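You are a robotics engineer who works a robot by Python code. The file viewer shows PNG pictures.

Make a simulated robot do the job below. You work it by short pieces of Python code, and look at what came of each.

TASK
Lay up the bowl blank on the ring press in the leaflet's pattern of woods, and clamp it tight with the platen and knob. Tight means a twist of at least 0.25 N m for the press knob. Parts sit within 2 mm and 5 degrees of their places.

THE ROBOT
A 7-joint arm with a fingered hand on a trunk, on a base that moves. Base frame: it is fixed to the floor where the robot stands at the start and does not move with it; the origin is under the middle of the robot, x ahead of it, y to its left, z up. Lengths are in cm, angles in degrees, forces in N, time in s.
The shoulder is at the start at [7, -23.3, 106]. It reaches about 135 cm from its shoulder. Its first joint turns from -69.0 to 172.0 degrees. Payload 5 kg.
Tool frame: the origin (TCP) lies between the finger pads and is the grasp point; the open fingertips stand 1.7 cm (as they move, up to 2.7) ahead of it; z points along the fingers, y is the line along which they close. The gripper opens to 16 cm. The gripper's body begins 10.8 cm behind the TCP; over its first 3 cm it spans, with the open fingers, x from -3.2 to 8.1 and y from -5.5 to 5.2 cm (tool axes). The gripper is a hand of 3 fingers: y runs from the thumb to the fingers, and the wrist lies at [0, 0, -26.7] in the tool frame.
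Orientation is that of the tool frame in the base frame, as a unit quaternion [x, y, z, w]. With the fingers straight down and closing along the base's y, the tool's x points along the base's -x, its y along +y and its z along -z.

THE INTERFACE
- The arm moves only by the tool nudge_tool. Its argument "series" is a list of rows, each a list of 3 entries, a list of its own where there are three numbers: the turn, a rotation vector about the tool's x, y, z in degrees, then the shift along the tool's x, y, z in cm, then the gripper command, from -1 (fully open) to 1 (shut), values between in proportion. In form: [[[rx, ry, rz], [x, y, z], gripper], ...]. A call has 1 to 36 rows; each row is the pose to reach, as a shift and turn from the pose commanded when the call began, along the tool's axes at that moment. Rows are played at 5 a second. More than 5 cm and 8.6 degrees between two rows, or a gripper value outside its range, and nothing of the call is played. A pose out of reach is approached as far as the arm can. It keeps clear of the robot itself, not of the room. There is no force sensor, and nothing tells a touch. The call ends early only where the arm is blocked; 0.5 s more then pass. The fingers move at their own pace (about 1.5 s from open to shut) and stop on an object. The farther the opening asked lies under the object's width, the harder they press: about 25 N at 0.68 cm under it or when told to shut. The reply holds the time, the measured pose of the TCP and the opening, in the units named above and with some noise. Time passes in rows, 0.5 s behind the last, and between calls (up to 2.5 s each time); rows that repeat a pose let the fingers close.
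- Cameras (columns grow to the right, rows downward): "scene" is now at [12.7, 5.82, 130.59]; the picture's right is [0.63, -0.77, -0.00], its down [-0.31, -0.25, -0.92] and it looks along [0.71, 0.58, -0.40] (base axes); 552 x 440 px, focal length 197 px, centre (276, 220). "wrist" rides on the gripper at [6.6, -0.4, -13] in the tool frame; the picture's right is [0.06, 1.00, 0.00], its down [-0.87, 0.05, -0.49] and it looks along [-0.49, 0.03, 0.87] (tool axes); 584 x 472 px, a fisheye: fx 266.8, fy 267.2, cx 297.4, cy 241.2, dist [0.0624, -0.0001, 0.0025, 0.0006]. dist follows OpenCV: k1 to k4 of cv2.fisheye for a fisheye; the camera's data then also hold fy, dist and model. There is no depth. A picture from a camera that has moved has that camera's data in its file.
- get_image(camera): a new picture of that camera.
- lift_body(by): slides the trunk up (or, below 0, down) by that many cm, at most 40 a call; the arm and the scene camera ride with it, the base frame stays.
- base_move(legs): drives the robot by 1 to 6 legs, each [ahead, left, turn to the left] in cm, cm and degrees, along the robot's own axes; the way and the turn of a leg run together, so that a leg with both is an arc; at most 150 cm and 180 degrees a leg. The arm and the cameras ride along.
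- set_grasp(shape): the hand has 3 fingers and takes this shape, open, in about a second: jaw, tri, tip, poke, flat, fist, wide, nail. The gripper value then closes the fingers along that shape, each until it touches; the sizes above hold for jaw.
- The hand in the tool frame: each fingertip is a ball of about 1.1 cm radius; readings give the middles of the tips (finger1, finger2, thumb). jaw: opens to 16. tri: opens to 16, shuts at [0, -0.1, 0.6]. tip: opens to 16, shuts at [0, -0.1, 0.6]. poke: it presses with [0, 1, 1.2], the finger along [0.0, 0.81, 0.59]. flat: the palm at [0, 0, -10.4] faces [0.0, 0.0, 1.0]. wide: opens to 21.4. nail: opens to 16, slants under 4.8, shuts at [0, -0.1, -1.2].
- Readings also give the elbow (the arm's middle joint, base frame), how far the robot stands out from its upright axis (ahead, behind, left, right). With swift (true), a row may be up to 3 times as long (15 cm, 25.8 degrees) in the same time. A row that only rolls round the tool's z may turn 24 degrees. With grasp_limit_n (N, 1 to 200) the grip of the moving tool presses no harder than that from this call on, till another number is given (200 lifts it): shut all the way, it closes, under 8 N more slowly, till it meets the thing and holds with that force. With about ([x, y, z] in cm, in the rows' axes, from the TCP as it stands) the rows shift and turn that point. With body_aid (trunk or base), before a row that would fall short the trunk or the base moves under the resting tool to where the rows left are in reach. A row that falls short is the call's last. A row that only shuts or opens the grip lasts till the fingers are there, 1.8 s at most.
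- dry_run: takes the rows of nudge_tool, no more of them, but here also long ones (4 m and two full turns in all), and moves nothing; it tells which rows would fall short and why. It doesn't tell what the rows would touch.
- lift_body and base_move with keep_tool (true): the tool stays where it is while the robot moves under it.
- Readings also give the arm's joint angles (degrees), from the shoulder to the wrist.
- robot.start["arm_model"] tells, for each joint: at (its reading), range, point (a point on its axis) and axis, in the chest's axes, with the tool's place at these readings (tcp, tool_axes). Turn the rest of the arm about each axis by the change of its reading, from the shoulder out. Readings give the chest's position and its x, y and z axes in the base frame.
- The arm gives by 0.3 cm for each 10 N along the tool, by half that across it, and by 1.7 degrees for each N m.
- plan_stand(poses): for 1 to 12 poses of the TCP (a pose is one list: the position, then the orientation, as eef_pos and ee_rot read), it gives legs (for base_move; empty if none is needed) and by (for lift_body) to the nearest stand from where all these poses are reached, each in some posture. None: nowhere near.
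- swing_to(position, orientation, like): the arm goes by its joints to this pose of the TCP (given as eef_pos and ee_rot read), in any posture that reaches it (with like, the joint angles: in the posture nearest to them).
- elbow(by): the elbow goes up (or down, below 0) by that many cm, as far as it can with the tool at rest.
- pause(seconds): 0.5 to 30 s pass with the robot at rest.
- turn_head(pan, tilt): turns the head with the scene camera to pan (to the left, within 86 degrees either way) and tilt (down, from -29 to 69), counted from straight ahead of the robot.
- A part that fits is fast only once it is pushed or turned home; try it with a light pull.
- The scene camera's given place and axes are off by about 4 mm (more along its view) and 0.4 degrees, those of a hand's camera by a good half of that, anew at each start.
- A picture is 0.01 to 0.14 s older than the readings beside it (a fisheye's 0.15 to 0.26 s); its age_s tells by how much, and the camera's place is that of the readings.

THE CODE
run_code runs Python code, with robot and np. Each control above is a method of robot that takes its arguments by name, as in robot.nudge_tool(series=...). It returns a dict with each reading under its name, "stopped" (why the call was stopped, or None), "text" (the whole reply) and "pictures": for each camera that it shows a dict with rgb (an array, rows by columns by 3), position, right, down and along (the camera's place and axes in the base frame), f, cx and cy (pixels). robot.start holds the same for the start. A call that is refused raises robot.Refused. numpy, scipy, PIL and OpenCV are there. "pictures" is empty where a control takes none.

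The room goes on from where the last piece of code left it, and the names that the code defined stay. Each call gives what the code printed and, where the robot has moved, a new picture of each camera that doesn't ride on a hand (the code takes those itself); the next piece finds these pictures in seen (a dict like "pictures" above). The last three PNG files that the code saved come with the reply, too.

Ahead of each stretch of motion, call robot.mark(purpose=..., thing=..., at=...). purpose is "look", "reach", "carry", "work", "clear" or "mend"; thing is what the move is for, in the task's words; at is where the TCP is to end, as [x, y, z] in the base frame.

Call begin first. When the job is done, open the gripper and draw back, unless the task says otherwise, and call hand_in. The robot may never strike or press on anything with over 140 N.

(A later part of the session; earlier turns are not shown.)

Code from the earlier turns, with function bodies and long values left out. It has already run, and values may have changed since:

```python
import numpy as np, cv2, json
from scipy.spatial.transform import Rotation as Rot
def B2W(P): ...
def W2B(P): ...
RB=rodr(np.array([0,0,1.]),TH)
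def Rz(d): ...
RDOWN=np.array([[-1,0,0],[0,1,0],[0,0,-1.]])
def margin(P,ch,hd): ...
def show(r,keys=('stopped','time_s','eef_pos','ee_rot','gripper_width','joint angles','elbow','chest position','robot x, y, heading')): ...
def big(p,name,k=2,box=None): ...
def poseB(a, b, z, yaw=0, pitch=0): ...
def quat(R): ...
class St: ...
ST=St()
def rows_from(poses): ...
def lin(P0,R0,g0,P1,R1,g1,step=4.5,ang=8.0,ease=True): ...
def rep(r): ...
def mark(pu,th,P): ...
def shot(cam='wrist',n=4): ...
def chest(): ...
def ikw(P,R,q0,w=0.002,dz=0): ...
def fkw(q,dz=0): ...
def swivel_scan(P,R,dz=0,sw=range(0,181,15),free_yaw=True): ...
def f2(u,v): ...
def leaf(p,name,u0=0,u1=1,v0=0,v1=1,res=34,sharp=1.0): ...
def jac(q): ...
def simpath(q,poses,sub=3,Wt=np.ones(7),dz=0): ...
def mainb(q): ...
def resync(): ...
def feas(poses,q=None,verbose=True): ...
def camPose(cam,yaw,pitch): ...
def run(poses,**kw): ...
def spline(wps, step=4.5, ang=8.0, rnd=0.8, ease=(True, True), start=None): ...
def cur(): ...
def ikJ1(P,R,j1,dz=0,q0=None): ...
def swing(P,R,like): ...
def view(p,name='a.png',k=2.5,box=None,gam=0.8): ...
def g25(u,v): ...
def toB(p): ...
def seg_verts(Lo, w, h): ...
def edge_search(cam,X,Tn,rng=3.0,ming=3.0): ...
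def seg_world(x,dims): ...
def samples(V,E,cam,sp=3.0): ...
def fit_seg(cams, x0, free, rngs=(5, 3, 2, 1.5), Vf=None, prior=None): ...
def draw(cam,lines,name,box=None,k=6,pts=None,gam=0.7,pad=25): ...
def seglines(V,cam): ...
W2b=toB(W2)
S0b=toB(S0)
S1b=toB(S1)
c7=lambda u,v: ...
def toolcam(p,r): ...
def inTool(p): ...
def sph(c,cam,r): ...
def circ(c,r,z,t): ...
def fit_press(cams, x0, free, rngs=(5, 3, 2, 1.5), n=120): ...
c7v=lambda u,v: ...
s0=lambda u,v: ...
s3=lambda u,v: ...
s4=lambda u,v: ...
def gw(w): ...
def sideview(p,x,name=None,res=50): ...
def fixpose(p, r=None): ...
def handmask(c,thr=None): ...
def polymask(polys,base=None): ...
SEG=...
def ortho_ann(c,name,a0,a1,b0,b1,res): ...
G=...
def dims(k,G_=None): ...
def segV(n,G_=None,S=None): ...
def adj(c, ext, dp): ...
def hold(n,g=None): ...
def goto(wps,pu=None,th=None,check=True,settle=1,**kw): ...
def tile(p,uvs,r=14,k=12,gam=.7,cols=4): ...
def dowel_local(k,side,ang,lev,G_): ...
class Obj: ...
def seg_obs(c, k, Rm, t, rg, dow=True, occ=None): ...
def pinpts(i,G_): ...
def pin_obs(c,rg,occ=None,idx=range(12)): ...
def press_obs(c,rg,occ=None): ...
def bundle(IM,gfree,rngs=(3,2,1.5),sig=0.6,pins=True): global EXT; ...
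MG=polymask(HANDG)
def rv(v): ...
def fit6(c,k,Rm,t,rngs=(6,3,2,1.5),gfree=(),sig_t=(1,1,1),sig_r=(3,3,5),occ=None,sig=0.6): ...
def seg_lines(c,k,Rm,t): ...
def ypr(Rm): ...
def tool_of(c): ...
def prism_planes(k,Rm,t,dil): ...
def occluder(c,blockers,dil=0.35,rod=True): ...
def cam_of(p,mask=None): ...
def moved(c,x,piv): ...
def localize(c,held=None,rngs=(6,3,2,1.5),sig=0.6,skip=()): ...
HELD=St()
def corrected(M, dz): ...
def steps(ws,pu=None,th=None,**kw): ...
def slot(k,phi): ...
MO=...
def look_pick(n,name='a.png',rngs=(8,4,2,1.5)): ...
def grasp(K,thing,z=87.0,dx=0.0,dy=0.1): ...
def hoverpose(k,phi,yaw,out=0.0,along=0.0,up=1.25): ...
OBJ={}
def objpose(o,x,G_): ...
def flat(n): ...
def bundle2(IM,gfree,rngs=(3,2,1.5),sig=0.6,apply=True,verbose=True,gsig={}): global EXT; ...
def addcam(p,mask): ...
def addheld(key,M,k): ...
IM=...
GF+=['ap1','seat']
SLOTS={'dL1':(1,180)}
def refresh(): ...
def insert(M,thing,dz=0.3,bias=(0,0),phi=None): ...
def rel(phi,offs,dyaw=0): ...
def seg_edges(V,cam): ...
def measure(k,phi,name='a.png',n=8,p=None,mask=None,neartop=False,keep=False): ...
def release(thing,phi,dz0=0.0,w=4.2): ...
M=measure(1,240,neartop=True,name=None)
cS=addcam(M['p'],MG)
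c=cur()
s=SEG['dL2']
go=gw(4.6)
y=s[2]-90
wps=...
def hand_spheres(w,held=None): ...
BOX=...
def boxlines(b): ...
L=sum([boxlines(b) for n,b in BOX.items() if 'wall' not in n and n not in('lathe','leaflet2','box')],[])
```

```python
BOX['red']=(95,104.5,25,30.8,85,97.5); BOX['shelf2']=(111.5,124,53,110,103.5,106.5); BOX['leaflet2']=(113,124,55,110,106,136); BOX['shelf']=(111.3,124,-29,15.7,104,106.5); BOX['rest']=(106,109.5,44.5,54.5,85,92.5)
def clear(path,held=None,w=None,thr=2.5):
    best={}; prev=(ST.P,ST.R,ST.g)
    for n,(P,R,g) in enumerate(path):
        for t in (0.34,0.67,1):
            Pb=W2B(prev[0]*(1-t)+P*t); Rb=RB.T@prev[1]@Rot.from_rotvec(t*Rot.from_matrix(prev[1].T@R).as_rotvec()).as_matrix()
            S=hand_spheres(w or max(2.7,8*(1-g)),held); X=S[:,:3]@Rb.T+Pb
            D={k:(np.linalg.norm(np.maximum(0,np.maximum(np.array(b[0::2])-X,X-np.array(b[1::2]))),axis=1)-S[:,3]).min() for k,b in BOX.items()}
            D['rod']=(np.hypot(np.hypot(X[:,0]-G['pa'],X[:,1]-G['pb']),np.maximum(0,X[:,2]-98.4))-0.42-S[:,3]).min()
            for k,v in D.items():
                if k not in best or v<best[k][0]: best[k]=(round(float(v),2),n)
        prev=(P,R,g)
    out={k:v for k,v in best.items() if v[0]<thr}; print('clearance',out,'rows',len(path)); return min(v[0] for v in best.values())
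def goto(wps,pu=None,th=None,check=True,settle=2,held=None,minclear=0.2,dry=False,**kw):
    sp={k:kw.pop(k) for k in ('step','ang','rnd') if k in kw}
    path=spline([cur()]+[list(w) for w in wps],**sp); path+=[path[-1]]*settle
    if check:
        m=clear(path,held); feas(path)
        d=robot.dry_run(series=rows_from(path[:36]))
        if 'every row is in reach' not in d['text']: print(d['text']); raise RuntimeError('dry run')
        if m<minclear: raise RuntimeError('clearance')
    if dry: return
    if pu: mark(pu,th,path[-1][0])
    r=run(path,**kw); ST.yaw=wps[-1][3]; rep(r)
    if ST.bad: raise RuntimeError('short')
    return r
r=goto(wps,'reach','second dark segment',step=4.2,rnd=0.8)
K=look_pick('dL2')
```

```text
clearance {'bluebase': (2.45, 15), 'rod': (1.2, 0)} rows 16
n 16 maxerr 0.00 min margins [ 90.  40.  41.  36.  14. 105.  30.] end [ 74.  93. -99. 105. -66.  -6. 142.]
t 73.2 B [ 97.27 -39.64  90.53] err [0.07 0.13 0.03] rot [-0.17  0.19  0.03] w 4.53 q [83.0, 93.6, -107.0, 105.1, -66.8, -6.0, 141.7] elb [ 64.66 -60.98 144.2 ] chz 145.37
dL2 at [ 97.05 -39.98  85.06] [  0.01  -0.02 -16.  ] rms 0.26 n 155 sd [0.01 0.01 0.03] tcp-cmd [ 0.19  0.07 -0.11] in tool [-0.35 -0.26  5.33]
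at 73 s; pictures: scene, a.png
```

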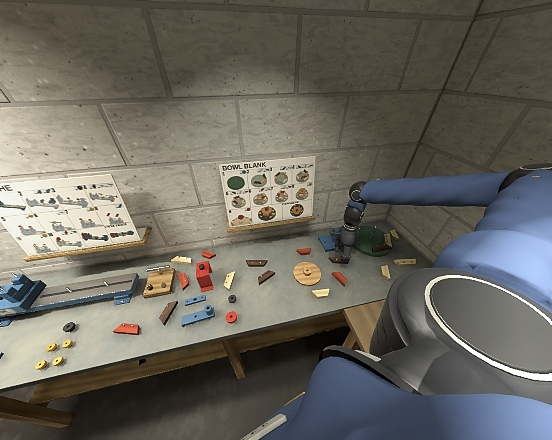

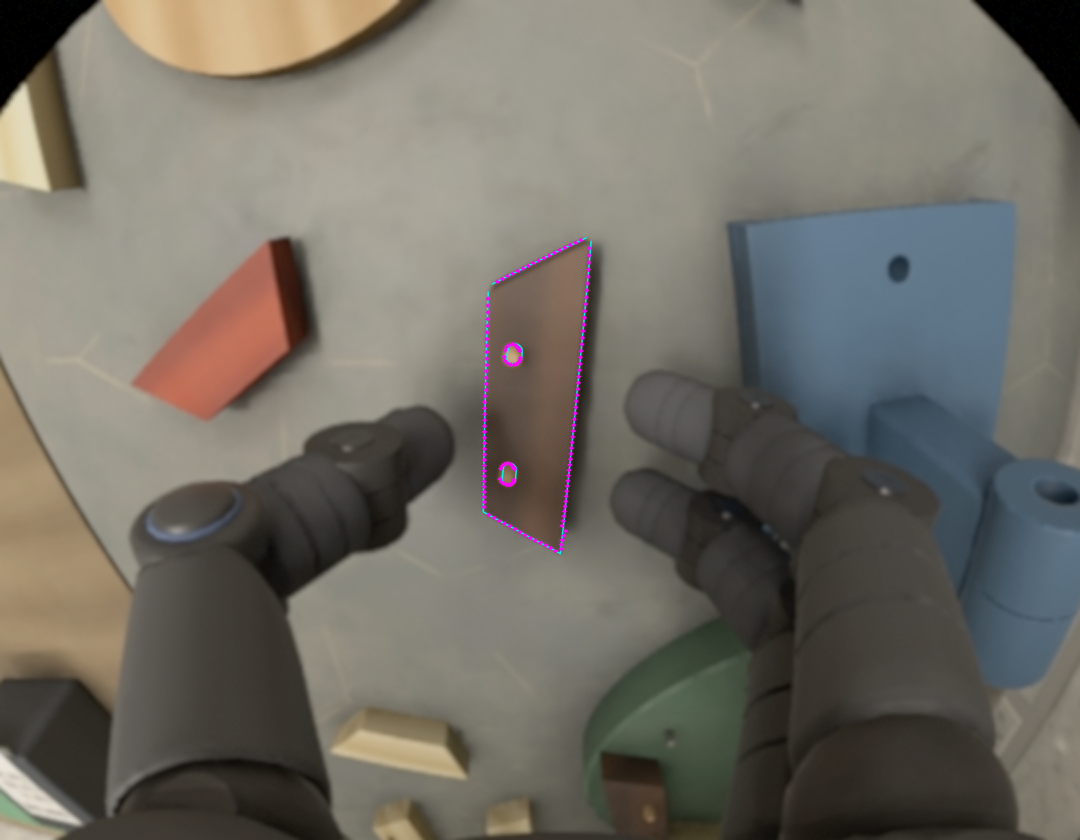

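```python
def grasp(K,thing,z=86.97,dx=0.0,dy=0.0,yawoff=0.0):
    c=cur(); yawp=ypr(K['R'])[2]; yt=ypr(K['Rt']@RDOWN.T)[2]
    dyaw=((yawp+90-yt)+90)%180-90; off=K['t']-K['Pt']; yaw=c[3]+dyaw
    Rt=Rz(yaw)@RDOWN; sh=-(Rt@[dx,dy,0])
    w=[c[0]+off[0]+sh[0],c[1]+off[1]+sh[1],z,yaw,0,c[5]]
    mid=[w[0],w[1],z+1.9,yaw,0,c[5]]
    path=spline([c,mid,w],step=1.5,rnd=0.5); path+=[path[-1],(path[-1][0],path[-1][1],1.0)]
    if clear(path[:-1])<0.1: raise RuntimeError('clearance')
    mark('reach',thing,path[-1][0]); r=run(path); ST.yaw=yaw; rep(r)
    if ST.bad: raise RuntimeError('short')
    HELD.k=K['k']; HELD.n=K['n']; HELD.R=Rt.T@Rz(yaw+(yawp-yaw+90+90)//180*180-90); HELD.t=np.array([dx,0.08,z-85.22])
    print('width',r['gripper_width'],r['fingertips'])
    if not 2.3<r['gripper_width']<3.4: raise RuntimeError('grip')
def hoverpose(k,phi,yaw,out=0.0,along=0.0,up=1.25):
    Rs,ts=slot(k,phi); yaw=yaw+G['pth']-15; Rt=Rz(yaw)@RDOWN
    e=ypr(Rs.T@Rt@HELD.R)[2]; assert abs(e)<5,e
    P=ts+Rs@[out,along,up]-Rt@HELD.t
    return [P[0]-0.1,P[1]+0.03,P[2]+0.08,yaw,0,1.0]
refresh(); grasp(K,'second dark segment')
c=cur(); h=hoverpose(1,300,-150,out=0.4,along=0.45); print(np.array(h))
wps=[(c[0]-.5,c[1],93.5,c[3],0,1),(93.5,-55,95,-116,0,1),(95,-70,95,-130,0,1),(104,-75,95,-145,0,1),(h[0]+.5,h[1]-.6,94.7,h[3],0,1),h]
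r=goto(wps,'carry','second dark segment',step=4.2,rnd=0.7,settle=3,held=1)
M=measure(1,300)
```

```text
clearance {'bluebase': (0.56, 4)} rows 5
t 75.5 B [ 97.01 -40.08  87.05] err [ 0.16 -0.02  0.08] rot [-0.17  0.19  0.05] w 2.64 q [80.1, 92.3, -108.8, 103.5, -62.0, -6.4, 141.0] elb [ 65.41 -60.58 143.68] chz 145.36
width 2.64 [[1.48, 2.25, 0.58], [-1.53, 2.2, 0.59], [-0.08, -2.47, 0.46]]
[ 111.22  -70.94   91.22 -150.25    0.      1.  ]
clearance {'bluebase': (1.48, 0), 'rod': (0.98, 15)} rows 19
n 19 maxerr 0.00 min margins [87. 42. 39. 38. 13. 99. 27.] end [  74.   83. -102.   48.  -68.   16.  145.]
t 80.0 B [111.21 -70.88  91.08] err [-0.01  0.06 -0.14] rot [0.13 0.1  0.03] w 2.65 q [85.0, 83.7, -114.1, 50.6, -66.2, 17.2, 146.3] elb [ 72.76 -55.79 143.08] chz 145.36
held [ 0.02 -0.11  1.69] rms 0.27 | cam [ 0.29  0.1  -0.07  0.02  0.03  0.02] rms 0.29 n 193 pins 6 | tcp-cmd [ 0.42  0.02 -0.11] tcp z 91.10
  off slot (out,along,up) [0.33 0.77 1.28] tilt/yaw [ 0.47 -0.44  0.05]
at 80 s; pictures: scene, a.png
```

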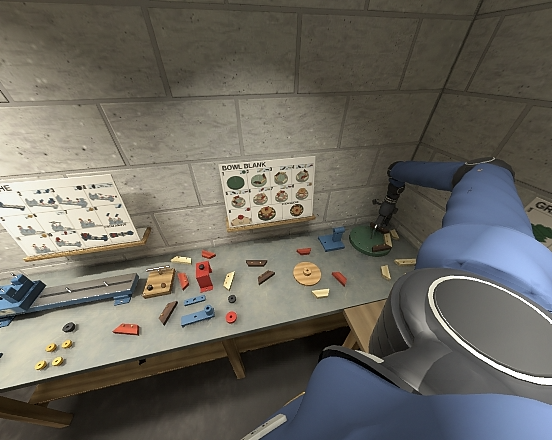

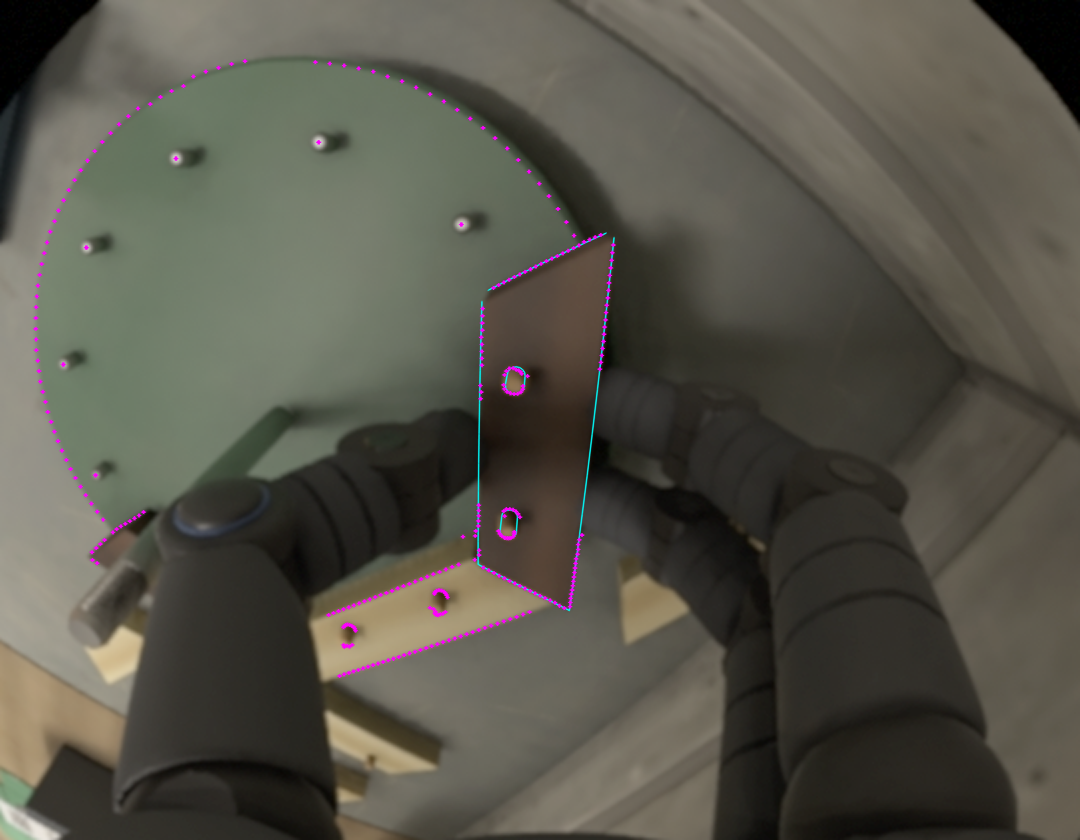

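```python
cN=addcam(M['p'],MG); cN['dp']=np.array([.29,.1,-.07,0,0,0]); addheld('h2',M,1)
for n in ('P180','P240'): OBJ[n]['sig']=np.array([.03,.03,.02,.2,.2,.2])
IM+=[(cS,['press','pins','P180','P240','cL2']),(cN,['press','pins','P180','P240','h2'])]
bundle2(IM,GF,rngs=(3,2,1.5)); refresh()
Rb,tb=objpose(OBJ['h2'],OBJ['h2']['x'],G); Rs,ts=slot(1,300); print('BA',Rs.T@(tb-ts),ypr(Rs.T@Rb))
M=measure(1,300,p=M['p'],name=None)
```

```text
rms 0.256 {'zt': '85.24±0.19', 'h1': '1.60±0.02', 'h3': '1.66±0.01', 'w1': '3.02±0.01', 'w3': '3.19±0.01', 'L1': '11.50±0.02', 'L3': '8.38±0.02', 'pa': '106.48±0.06', 'pb': '-63.48±0.06', 'pz': '87.86±0.19', 'pR': '11.50±0.02', 'pr': '9.05±0.02', 'pth': '14.74±0.12', 'ph': '0.86±0.01', 'ds1': '2.14±0.01', 'du1': '-0.60±0.01', 'dh': '0.90±0.02', 'dr': '0.23±0.00', 'ap1': '8.51±0.03', 'seat': '0.30±0.03'}
ext [-0.04 -0.05  0.01  0.11 -0.03  0.05] [0.06 0.06 0.18 0.05 0.06 0.1 ]
[[ 0.05 -0.07  0.1  -0.03 -0.16  0.01]
 [-0.01  0.03 -0.06  0.06 -0.02  0.07]
 [-0.04  0.04  0.01  0.07  0.05  0.05]
 [ 0.01  0.07  0.2   0.03 -0.1  -0.12]
 [-0.08 -0.01 -0.1   0.08  0.24 -0.03]
 [-0.06 -0.07 -0.18 -0.09  0.11 -0.16]
 [ 0.06  0.01 -0.04 -0.04 -0.13  0.08]
 [-0.01 -0.01  0.11  0.18  0.17  0.19]
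 [ 0.09  0.01 -0.02  0.01 -0.02 -0.12]]
P180 [-0.01 -0.01 -0.03 -0.12 -0.04 -0.15] [0.02 0.01 0.02 0.13 0.18 0.06]
P240 [ 0.01  0.04  0.03  0.23 -0.07  0.12] [0.02 0.02 0.02 0.14 0.18 0.08]
h0 [ 0.31 -0.13  0.15  0.18 -0.75 -0.17] [0.06 0.06 0.19 0.32 0.75 0.13]
h1 [ 0.12 -0.41  0.11 -0.1  -0.97 -0.2 ] [0.06 0.06 0.19 0.32 0.85 0.14]
h2 [-0.04 -0.08  0.07  0.24 -0.67 -0.1 ] [0.06 0.06 0.19 0.32 0.73 0.15]
BA [0.35 0.73 1.33] [ 0.71 -1.11 -0.04]
held [ 0.14 -0.12  1.68] rms 0.26 | cam [ 0.05  0.05 -0.07  0.04  0.05 -0.07] rms 0.29 n 198 pins 6 | tcp-cmd [ 0.18 -0.03 -0.12] tcp z 91.10
  off slot (out,along,up) [0.3  0.7  1.26] tilt/yaw [ 0.6  -0.77 -0.01]
at 80 s; pictures: none, as the robot has not moved
```

```python
def insert(M,thing,phi,dz=-0.2,bias=(0,0),top_up=1.08):
    c=np.array(cur()); w=np.array(corrected(M,dz)); up=M['d'][2]
    w[:2]+=(Rz(phi)@[bias[0],bias[1],0])[:2]
    top=w.copy(); top[2]=w[2]-dz+min(up,top_up)
    ws=[c+(top-c)*t for t in (0.5,0.9,1.0)]+[top+(w-top)*t for t in (0.12,0.3,0.55,0.85,1,1,1,1)]
    return steps(ws,'work',thing)
r=insert(M,'second dark segment',300,bias=(-0.02,-0.02)); M=measure(1,300)
```

```text
t 82.3 B [110.57 -71.02  89.85] err [ 0.13 -0.    0.1 ] rot [-0.11  0.01  0.03] w 2.75 q [83.0, 84.1, -113.9, 51.6, -64.1, 17.6, 147.4] elb [ 72.22 -56.19 142.92] chz 145.35
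held [ 0.15 -0.11  1.57] rms 0.29 | cam [-0.03 -0.05 -0.19  0.06  0.13 -0.08] rms 0.25 n 181 pins 6 | tcp-cmd [ 0.17 -0.04 -0.04] tcp z 89.71
  off slot (out,along,up) [-0.01 -0.04 -0.01] tilt/yaw [-1.23 -0.6  -0.25]
at 82 s; pictures: scene, a.png
```

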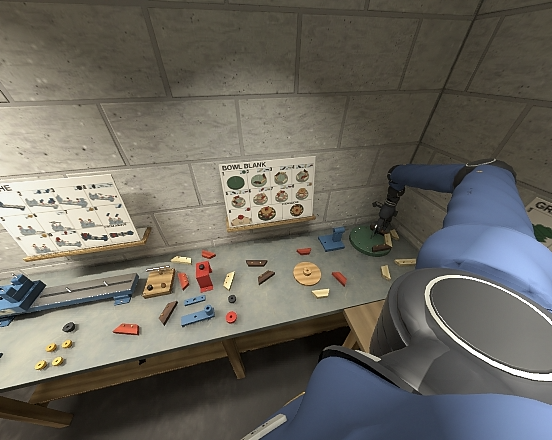

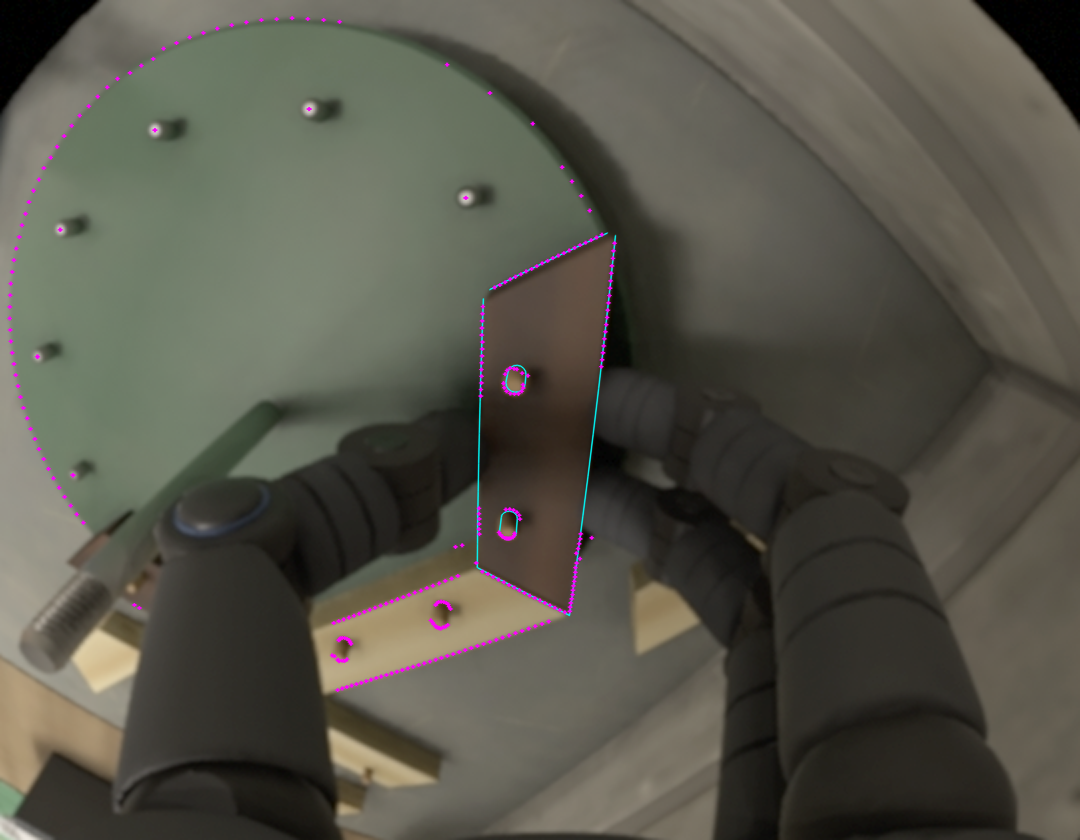

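```python
r=steps(rel(300,[(0,0,-0.35),(0,0,-0.65),(0,0,-0.65),(0,0,-0.1),(0,0,0.36)]+[(0,0,0.36)]*3),'work','second dark segment'); M=measure(1,300,name=None)
```

```text
t 84.0 B [110.57 -70.96  89.93] err [ 0.14  0.06 -0.18] rot [0.   0.   0.03] w 2.74 q [83.0, 84.5, -113.3, 52.1, -64.5, 17.1, 147.3] elb [ 71.77 -56.61 142.83] chz 145.23
held [ 0.17 -0.1   1.6 ] rms 0.26 | cam [-0.03  0.01 -0.13  0.05  0.23 -0.2 ] rms 0.26 n 180 pins 6 | tcp-cmd [ 0.15 -0.04 -0.27] tcp z 89.84
  off slot (out,along,up) [-0.   -0.03  0.09] tilt/yaw [ 0.06 -0.41 -0.17]
at 84 s; pictures: scene
```

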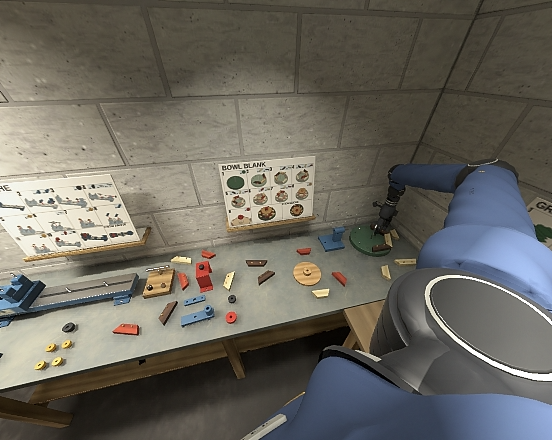

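```python
def seat_release(thing,phi,push=0.45,back=0.3,w=4.1):
    c=np.array(cur()); a=c.copy(); a[2]-=push; b=a.copy(); b[2]+=back; o=b.copy(); o[5]=gw(w)
    return steps([(c+a)/2,a,a,b,o,o] if push else [b,o,o],'work' if push else 'clear',thing)
r=steps(rel(300,[(0,0,-0.4),(0,0,-0.8),(0,0,-0.8),(0,0,-0.8),(0,0,-0.8)]),'work','second dark segment'); M=measure(1,300,name=None)
def placed(n,k,phi):
    SLOTS[n]=(k,phi); refresh(); OBJ['P%d_%d'%(k,phi)]=dict(k=k,slot=phi,sig=np.array([.03,.03,.02,.2,.2,.2]),x=np.zeros(6))
placed('dL2',1,300)
release('second dark segment',300,0.4,w=4.0)
c=cur(); s=SEG['cL2']; y=s[2]-90
wps=[(c[0]+.15,c[1]-.25,94.5,c[3],0,c[5]),(104,-75.5,95,-140,0,c[5]),(s[0]+2,s[1],94.5,y-3,0,go),(s[0],s[1],90.5,y,0,go)]
r=goto(wps,'reach','cream long segment',step=4.2,rnd=0.7)
K=look_pick('cL2')
```

```text
t 85.1 B [110.63 -71.07  89.93] err [ 0.19 -0.06  0.62] rot [-0.11  0.01  0.03] w 2.81 q [82.2, 83.9, -113.4, 51.2, -63.9, 17.8, 147.3] elb [ 72.56 -56.47 142.62] chz 145.4
held [ 0.15 -0.11  1.51] rms 0.29 | cam [-0.07  0.02 -0.23  0.09  0.16 -0.15] rms 0.24 n 175 pins 6 | tcp-cmd [ 0.16 -0.03  0.36] tcp z 89.67
  off slot (out,along,up) [-0.02 -0.04  0.01] tilt/yaw [-0.89 -0.49 -0.19]
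t 87.0 B [110.38 -71.12  89.69] err [-0.05 -0.11 -0.02] rot [0.14 0.22 0.12] w 4.09 q [82.3, 83.9, -113.3, 51.2, -64.4, 17.9, 147.1] elb [ 72.56 -56.47 142.62] chz 145.22
clearance {'rod': (0.51, 0)} rows 14
n 14 maxerr 0.00 min margins [82. 40. 34. 49. 13. 98. 26.] end [  78.  107. -109.   78.  -61.    9.   86.]
t 90.8 B [ 89.02 -75.49  90.5 ] err [ 0.08 -0.01  0.  ] rot [ 0.15 -0.05  0.03] w 4.34 q [82.0, 107.7, -111.0, 78.0, -62.1, 7.9, 84.7] elb [ 51.23 -65.27 146.52] chz 145.61
cL2 at [ 88.6  -75.26  85.2 ] [0.   0.   5.17] rms 0.46 n 47 sd [0.01 0.03 0.09] tcp-cmd [ 0.12 -0.04 -0.08] in tool [ 0.27 -0.44  5.22]
at 91 s; pictures: scene, a.png
```

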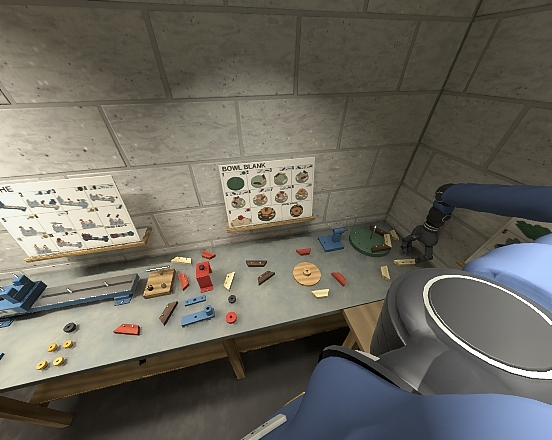

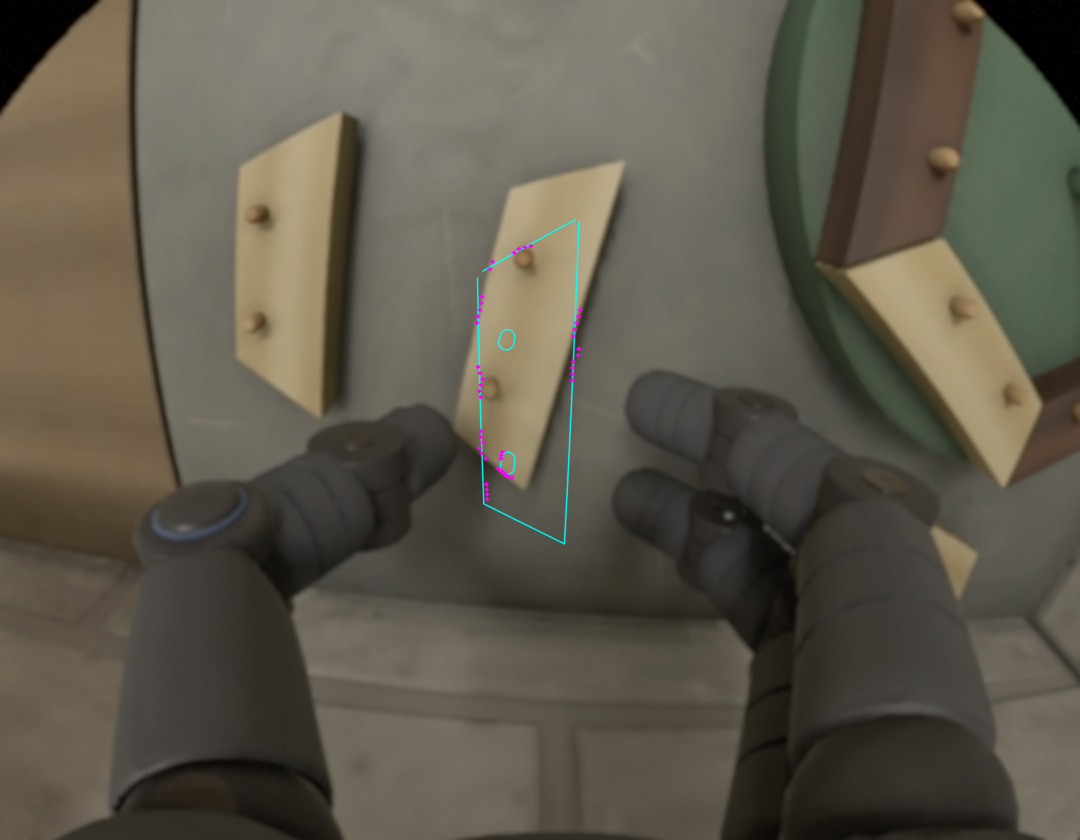

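```python
for n in SEG: print(n,np.array(SEG[n]),OBJ[n]['x'] if n in OBJ else '')
SEG['cL2']=[88.64,-72.7,-9.2,1]; flat('cL2')
K=look_pick('cL2')
c=K['c']; s=SEG['cL3']; Rm,t,inf=fit6(c,1,Rz(-5.6),[80.6,-71.7,G['zt']],rngs=(8,4,2,1.5),sig_t=(1,1,.3),sig_r=(.15,.15,5)); print(t,ypr(Rm),inf['rms'])
SEG['cL3']=[t[0],t[1],ypr(Rm)[2],1]; flat('cL3'); SEG['cL2']=[*K['t'][:2],ypr(K['R'])[2],1]; flat('cL2')
```

```text
dL1 [  85.09  -45.89 -128.72    1.  ] [ 0.09 -0.14  0.   -0.   -0.    0.08]
dL2 [ 97.21 -39.78 -15.97   1.  ] [-0.2  -0.07 -0.    0.   -0.   -0.06]
dL3 [104.69   3.57 -12.06   1.  ] 
cL1 [  80.66    4.67 -156.42    1.  ] 
cL2 [ 88.94 -75.48   2.56   1.  ] [-0.35  0.61  0.   -0.    0.   -3.26]
cL3 [ 80.33 -72.26  -5.32   1.  ] [-0.18  0.13  0.   -0.    0.   -0.15]
rS1 [ 87.07 -34.93 109.89   3.  ] [ 0.02  0.16 -0.   -0.    0.   -0.03]
cS1 [ 81.15 -22.66  -4.34   3.  ] [-0.12 -0.08  0.    0.   -0.   -0.04]
cS2 [  85.47  -58.16 -116.44    3.  ] [ 0.   -0.2  -0.    0.    0.   -0.02]
rS2 [106.87 -23.47  -4.6    3.  ] [-0.2  -0.09 -0.    0.    0.   -0.15]
cS3 [ 108.6  -81.2 -109.     3. ] 
rS3 [116.    28.74 -32.     3.  ] 
dM1 [  95.71    0.51 -152.82    2.  ] 
dM2 [  87.2    43.33 -112.73    2.  ] 
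rM1 [  83.3    57.05 -196.72    2.  ] 
rM2 [101.82  38.81 106.31   2.  ] 
cM1 [  97.26   17.64 -108.52    2.  ] 
cM2 [ 115.85   41.62 -200.29    2.  ] 
cL2 at [ 88.34 -72.84  85.16] [ 0.02 -0.02 -9.08] rms 0.27 n 164 sd [0.01 0.01 0.03] tcp-cmd [ 0.12 -0.04 -0.08] in tool [ 2.7  -0.59  5.27]
[ 80.75 -72.31  86.29] [-0.    0.15 -4.5 ] 0.2629003509746591
at 91 s; pictures: a.png
```

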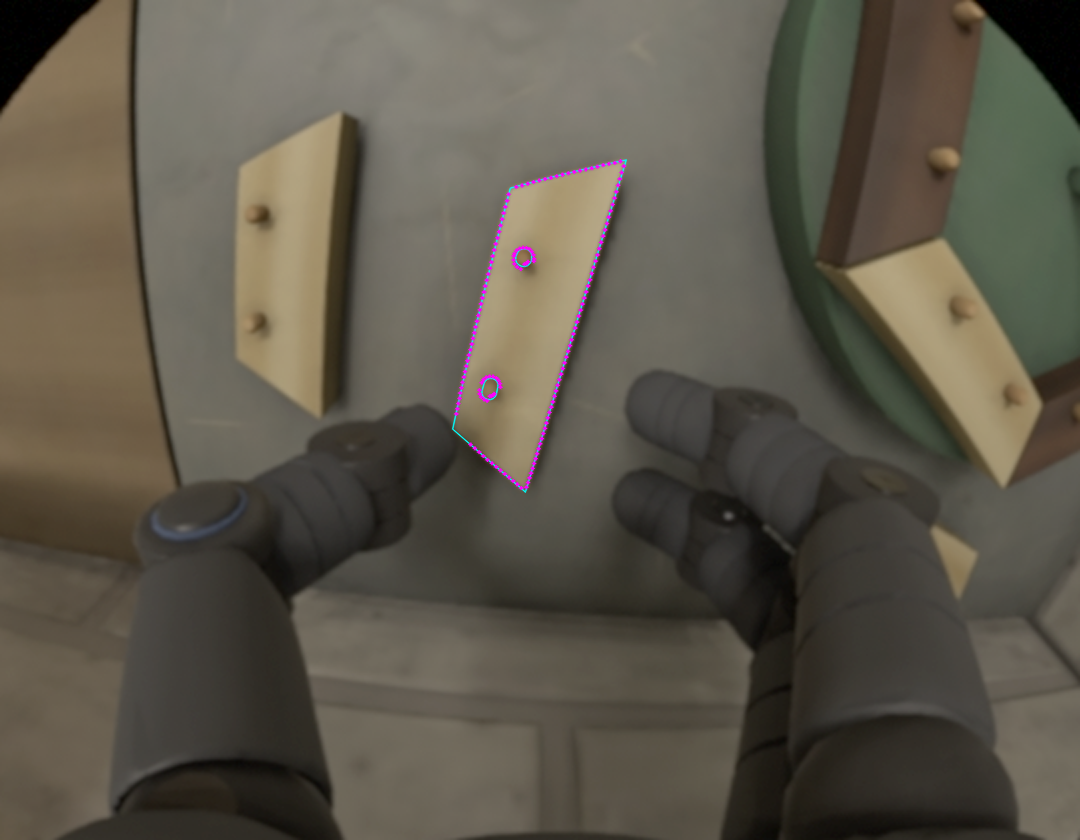

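```python
SEG['cL3']=[80.2,-72.1,-5.5,1]; flat('cL3')
grasp(K,'cream long segment')
c=cur(); h=hoverpose(1,0,-90,out=0.3,along=0.45); print(np.array(h))
wps=[(c[0],c[1],93.5,c[3],0,1),(102,-75,95,-96,0,1),(113.5,-73,95,-92,0,1),(h[0]+.1,h[1],95,h[3],0,1),h]
r=goto(wps,'carry','cream long segment',step=4.2,rnd=0.7,settle=3,held=1)
M=measure(1,0)
```

```text
clearance {} rows 6
t 93.5 B [ 88.27 -72.76  87.09] err [0.05 0.04 0.12] rot [-0.04  0.11  0.21] w 2.44 q [85.5, 107.3, -117.2, 80.7, -58.9, 5.9, 99.1] elb [ 51.88 -65.22 145.11] chz 145.74
width 2.44 [[1.49, 2.37, 0.58], [-1.48, 2.43, 0.67], [-0.02, -2.18, 0.5]]
[115.11 -63.04  91.24 -90.26   0.     1.  ]
clearance {'backwall': (1.38, 12), 'rod': (0.85, 11)} rows 16
n 16 maxerr 0.00 min margins [85. 38. 32. 42. 12. 99. 73.] end [  83.   80. -110.   54.  -67.   14.   93.]
t 97.5 B [115.18 -63.03  91.32] err [0.06 0.01 0.08] rot [ 0.2  -0.16 -0.18] w 2.44 q [82.1, 81.1, -107.4, 54.8, -67.9, 13.0, 92.5] elb [ 74.87 -54.06 142.55] chz 145.18
held [0.02 0.07 1.6 ] rms 0.24 | cam [ 0.12 -0.03 -0.1  -0.06  0.07 -0.07] rms 0.26 n 295 pins 4 | tcp-cmd [ 0.25 -0.02 -0.12] tcp z 91.12
  off slot (out,along,up) [0.44 0.49 1.36] tilt/yaw [ 0.2   0.1  -0.42]
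at 98 s; pictures: scene, a.png
```

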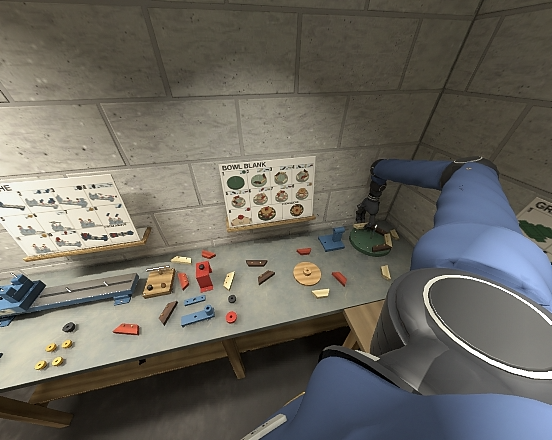

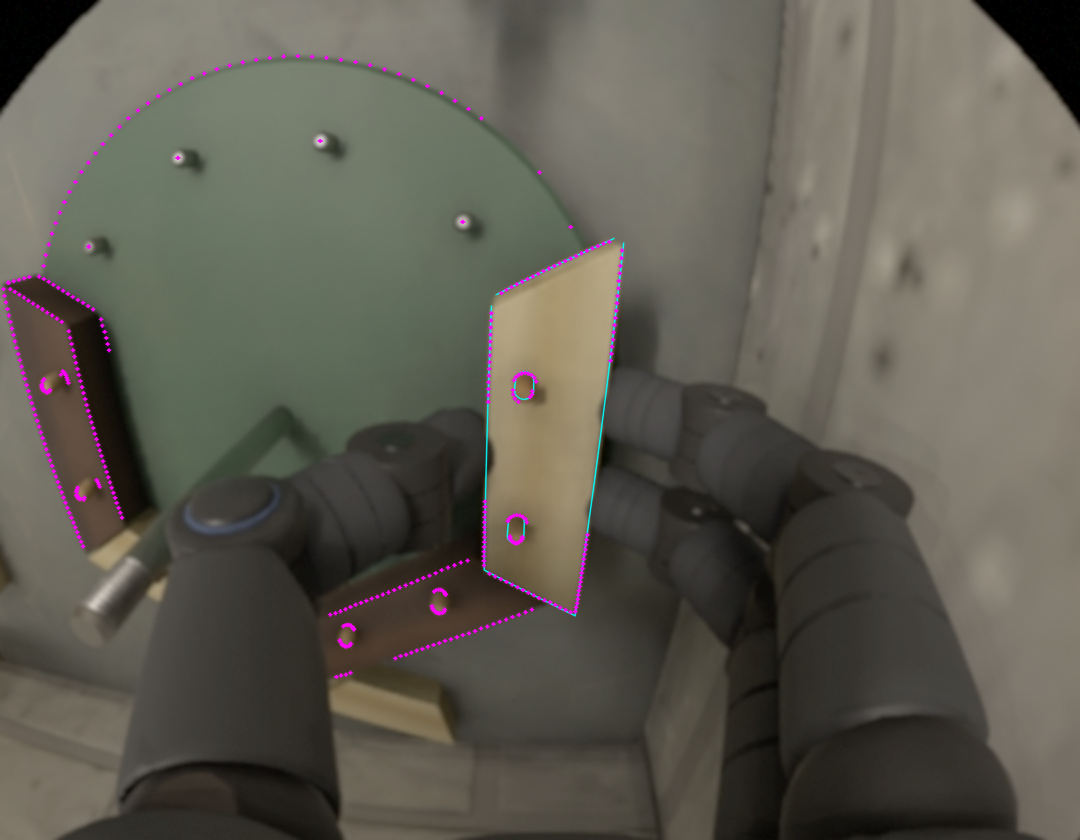

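```python
r=insert(M,'cream long segment',0,dz=-0.4,bias=(0,-0.02),top_up=1.15); M=measure(1,0)
```

```text
t 99.8 B [114.73 -63.61  90.41] err [ 0.06 -0.06  0.94] rot [ 0.14 -0.31 -0.19] w 2.58 q [80.3, 80.8, -107.3, 54.0, -66.3, 14.1, 91.8] elb [ 74.84 -54.38 142.29] chz 145.33
held [0.01 0.04 1.42] rms 0.29 | cam [ 0.02 -0.07 -0.03 -0.04  0.07  0.07] rms 0.26 n 311 pins 4 | tcp-cmd [0.13 0.01 0.9 ] tcp z 90.37
  off slot (out,along,up) [-0.14 -0.01  0.8 ] tilt/yaw [ 0.27 -1.62  0.17]
at 100 s; pictures: scene, a.png
```

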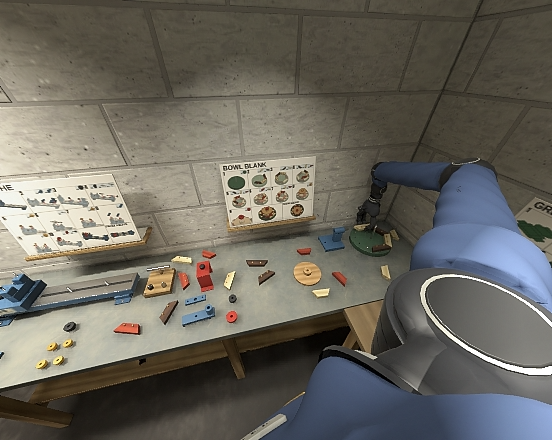

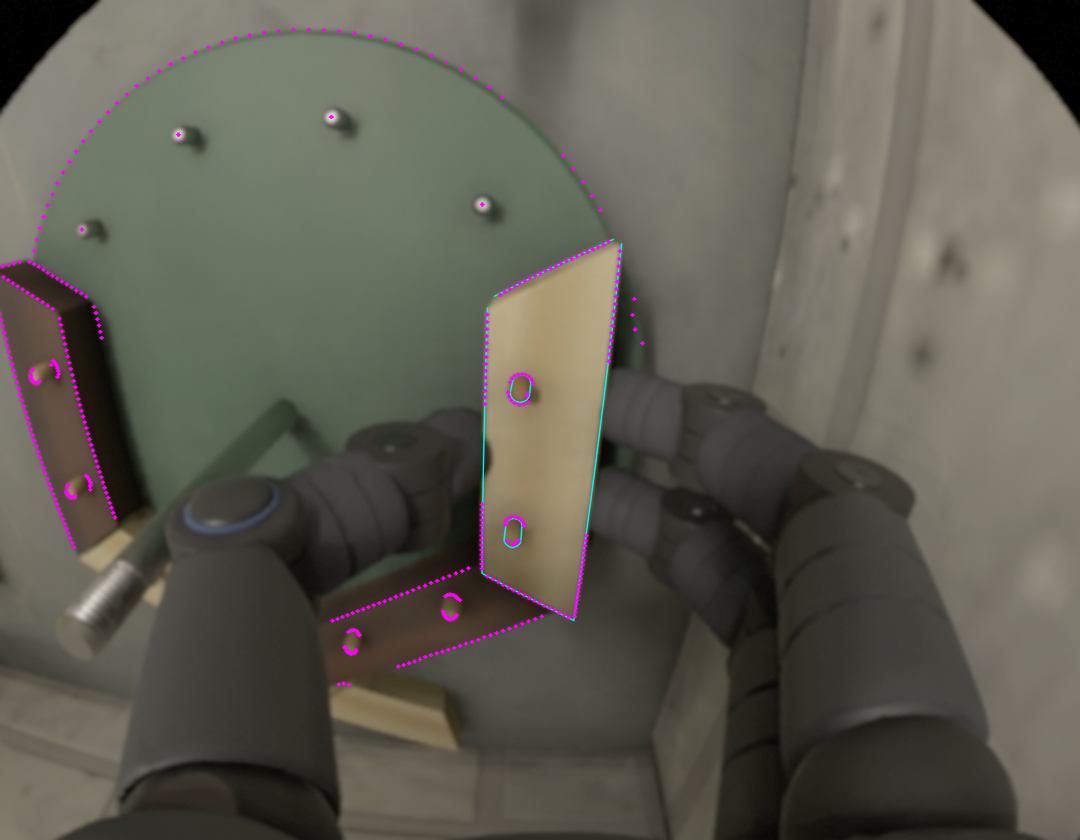

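```python
r=steps(rel(0,[(0,0,0.5),(0,0,0.87),(0.07,0,0.87),(0.14,0.01,0.85),(0.16,0.01,0.75),(0.16,0.01,0.6),(0.16,0.01,0.6),(0.16,0.01,0.6),(0.16,0.01,0.6)],-0.1),'mend','cream long segment'); M=measure(1,0)
```

```text
t 101.7 B [114.9  -63.5   90.04] err [ 0.08  0.04 -0.03] rot [ 0.26 -0.01  0.01] w 2.48 q [80.2, 80.8, -107.1, 54.1, -66.6, 13.9, 91.9] elb [ 74.84 -54.38 142.29] chz 145.24
held [0.03 0.1  1.52] rms 0.25 | cam [ 0.07 -0.   -0.14  0.02  0.18 -0.13] rms 0.26 n 315 pins 4 | tcp-cmd [ 0.12 -0.02 -0.11] tcp z 89.96
  off slot (out,along,up) [ 0.05 -0.    0.28] tilt/yaw [ 0.53 -1.76  0.08]
at 102 s; pictures: scene, a.png
```

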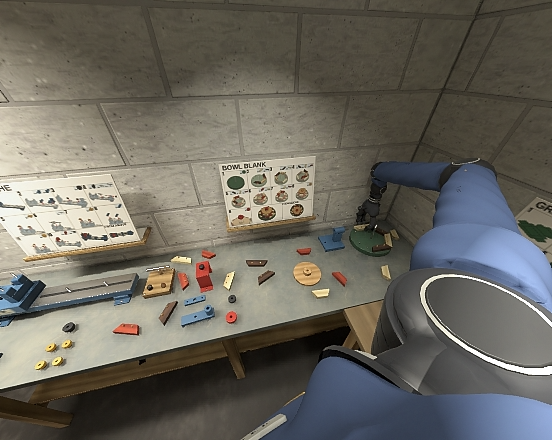

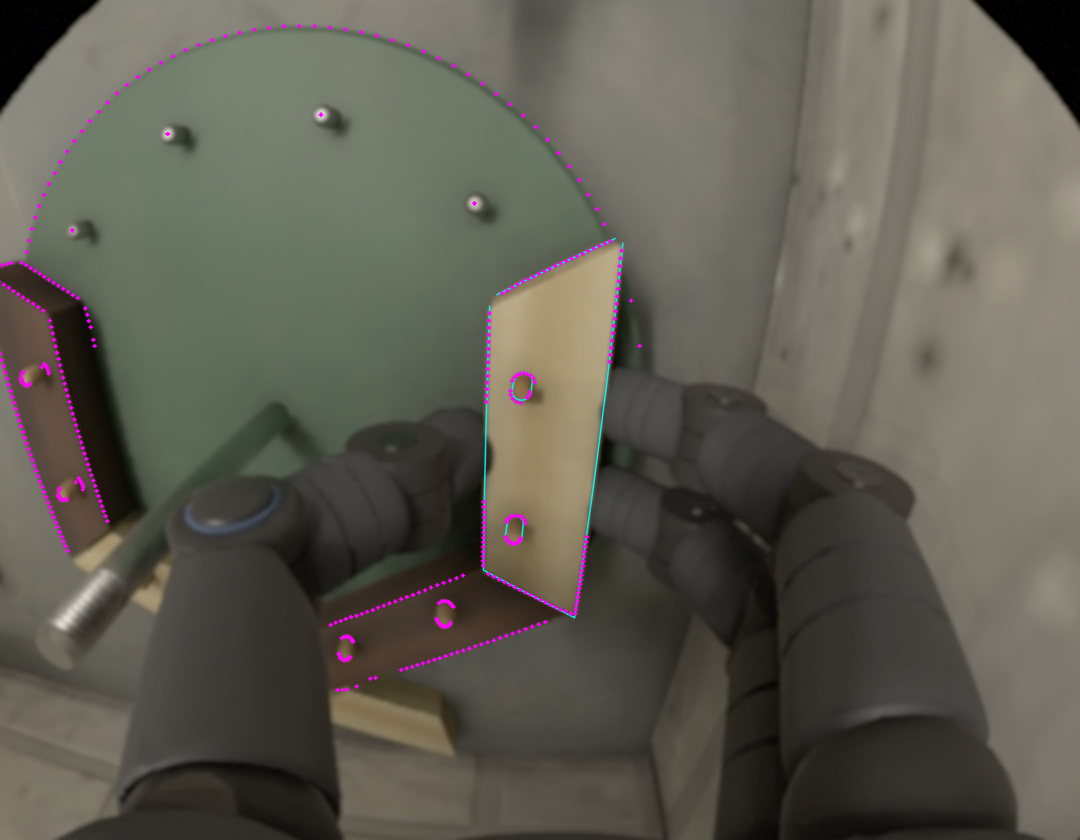

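```python
r=steps(rel(0,[(-0.02,0,-0.3),(-0.02,0,-0.6),(-0.02,0,-0.85),(-0.02,0,-0.85),(-0.02,0,-0.85),(-0.02,0,-0.85)]),'work','cream long segment'); M=measure(1,0,name=None)
c=np.array(cur()); a=c.copy(); a[2]+=0.6; o=a.copy(); o[5]=gw(4.0)
r=steps([a,o,o,o],'clear','cream long segment'); M=measure(1,0,mask=MG|MO)
```

```text
t 103.0 B [114.79 -63.48  89.88] err [-0.02  0.06  0.66] rot [0.1  0.05 0.01] w 2.49 q [79.5, 80.2, -107.1, 53.3, -66.2, 14.3, 91.8] elb [ 75.02 -53.65 141.94] chz 145.29
held [0.03 0.11 1.51] rms 0.25 | cam [-0.06 -0.07 -0.09  0.05  0.08  0.04] rms 0.27 n 319 pins 4 | tcp-cmd [ 0.14 -0.    0.44] tcp z 89.67
  off slot (out,along,up) [ 0.06  0.01 -0.  ] tilt/yaw [ 0.04 -2.16  0.06]
t 105.1 B [114.76 -63.49  89.79] err [-0.05  0.05 -0.03] rot [0.21 0.1  0.01] w 3.84 q [79.7, 80.9, -106.8, 54.3, -66.4, 13.8, 92.0] elb [ 74.89 -54.14 142.36] chz 145.21
held [0.04 0.2  1.49] rms 0.25 | cam [-0.05 -0.02 -0.14  0.06  0.2  -0.01] rms 0.28 n 319 pins 4 | tcp-cmd [ 0.04 -0.02 -0.17] tcp z 89.66
  off slot (out,along,up) [0.05 0.01 0.01] tilt/yaw [ 0.22 -2.58 -0.06]
at 105 s; pictures: scene, a.png
```

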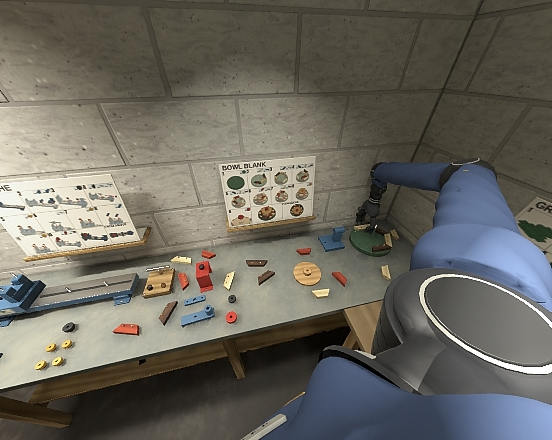

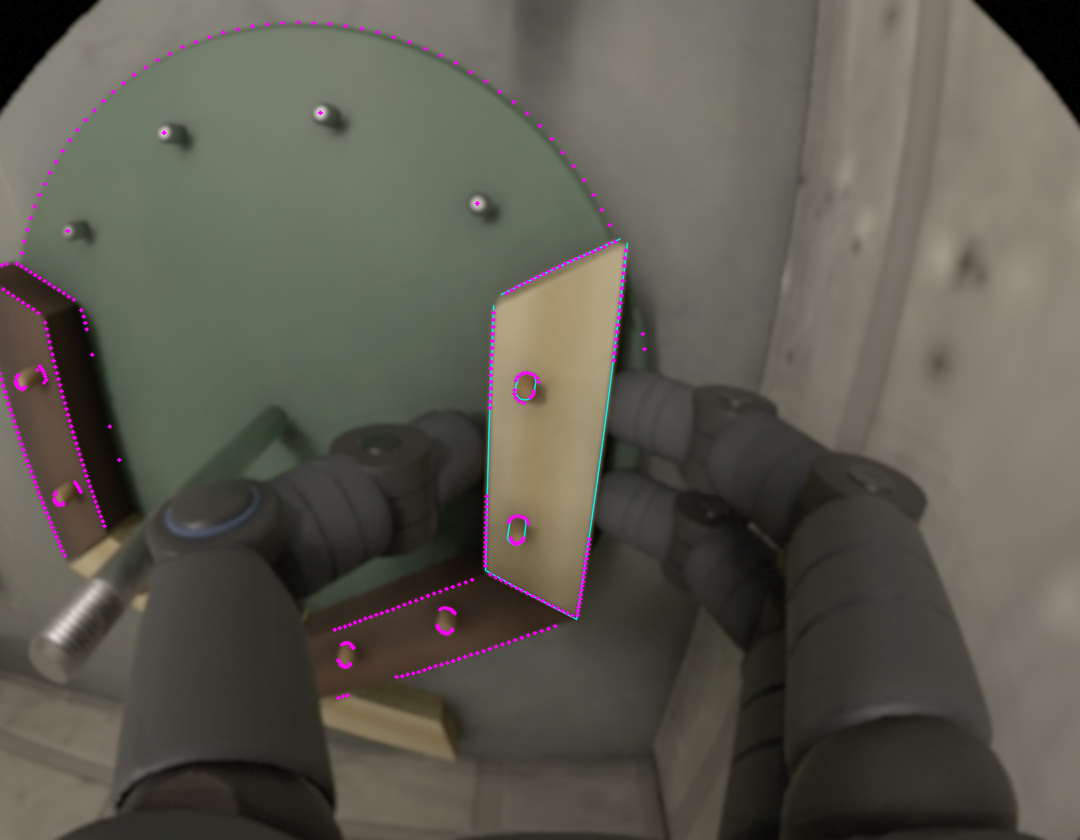

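```python
placed('cL2',1,0); cS0=addcam(M['p'],MG|MO)
c=cur(); s=SEG['cL3']; y=s[2]-90
wps=[(c[0]+.25,c[1],94.7,c[3],0,c[5]),(113.5,-73,95,-91,0,c[5]),(100,-75,95,-93,0,go),(s[0]+2,s[1],94,y,0,go),(s[0],s[1],90.5,y,0,go)]
r=goto(wps,'reach','cream long segment',step=4.2,rnd=0.7)
K=look_pick('cL3')
```

```text
clearance {'backwall': (1.44, 0), 'rod': (0.3, 0)} rows 16
n 16 maxerr 0.00 min margins [83. 30. 36. 43. 12. 99. 77.] end [  83.  117. -111.   92.  -62.    2.   95.]
t 109.5 B [ 80.2  -72.09  90.42] err [-0.    0.01 -0.08] rot [-0.08  0.21  0.14] w 4.49 q [85.0, 117.2, -112.0, 91.2, -63.5, 1.3, 94.7] elb [ 42.11 -66.35 146.13] chz 145.42
cL3 at [ 80.28 -72.29  86.23] [-0.01 -0.01 -4.58] rms 0.24 n 104 sd [0.01 0.01 0.05] tcp-cmd [ 0.17 -0.05 -0.2 ] in tool [-0.15 -0.06  4.07]
at 110 s; pictures: scene, a.png
```

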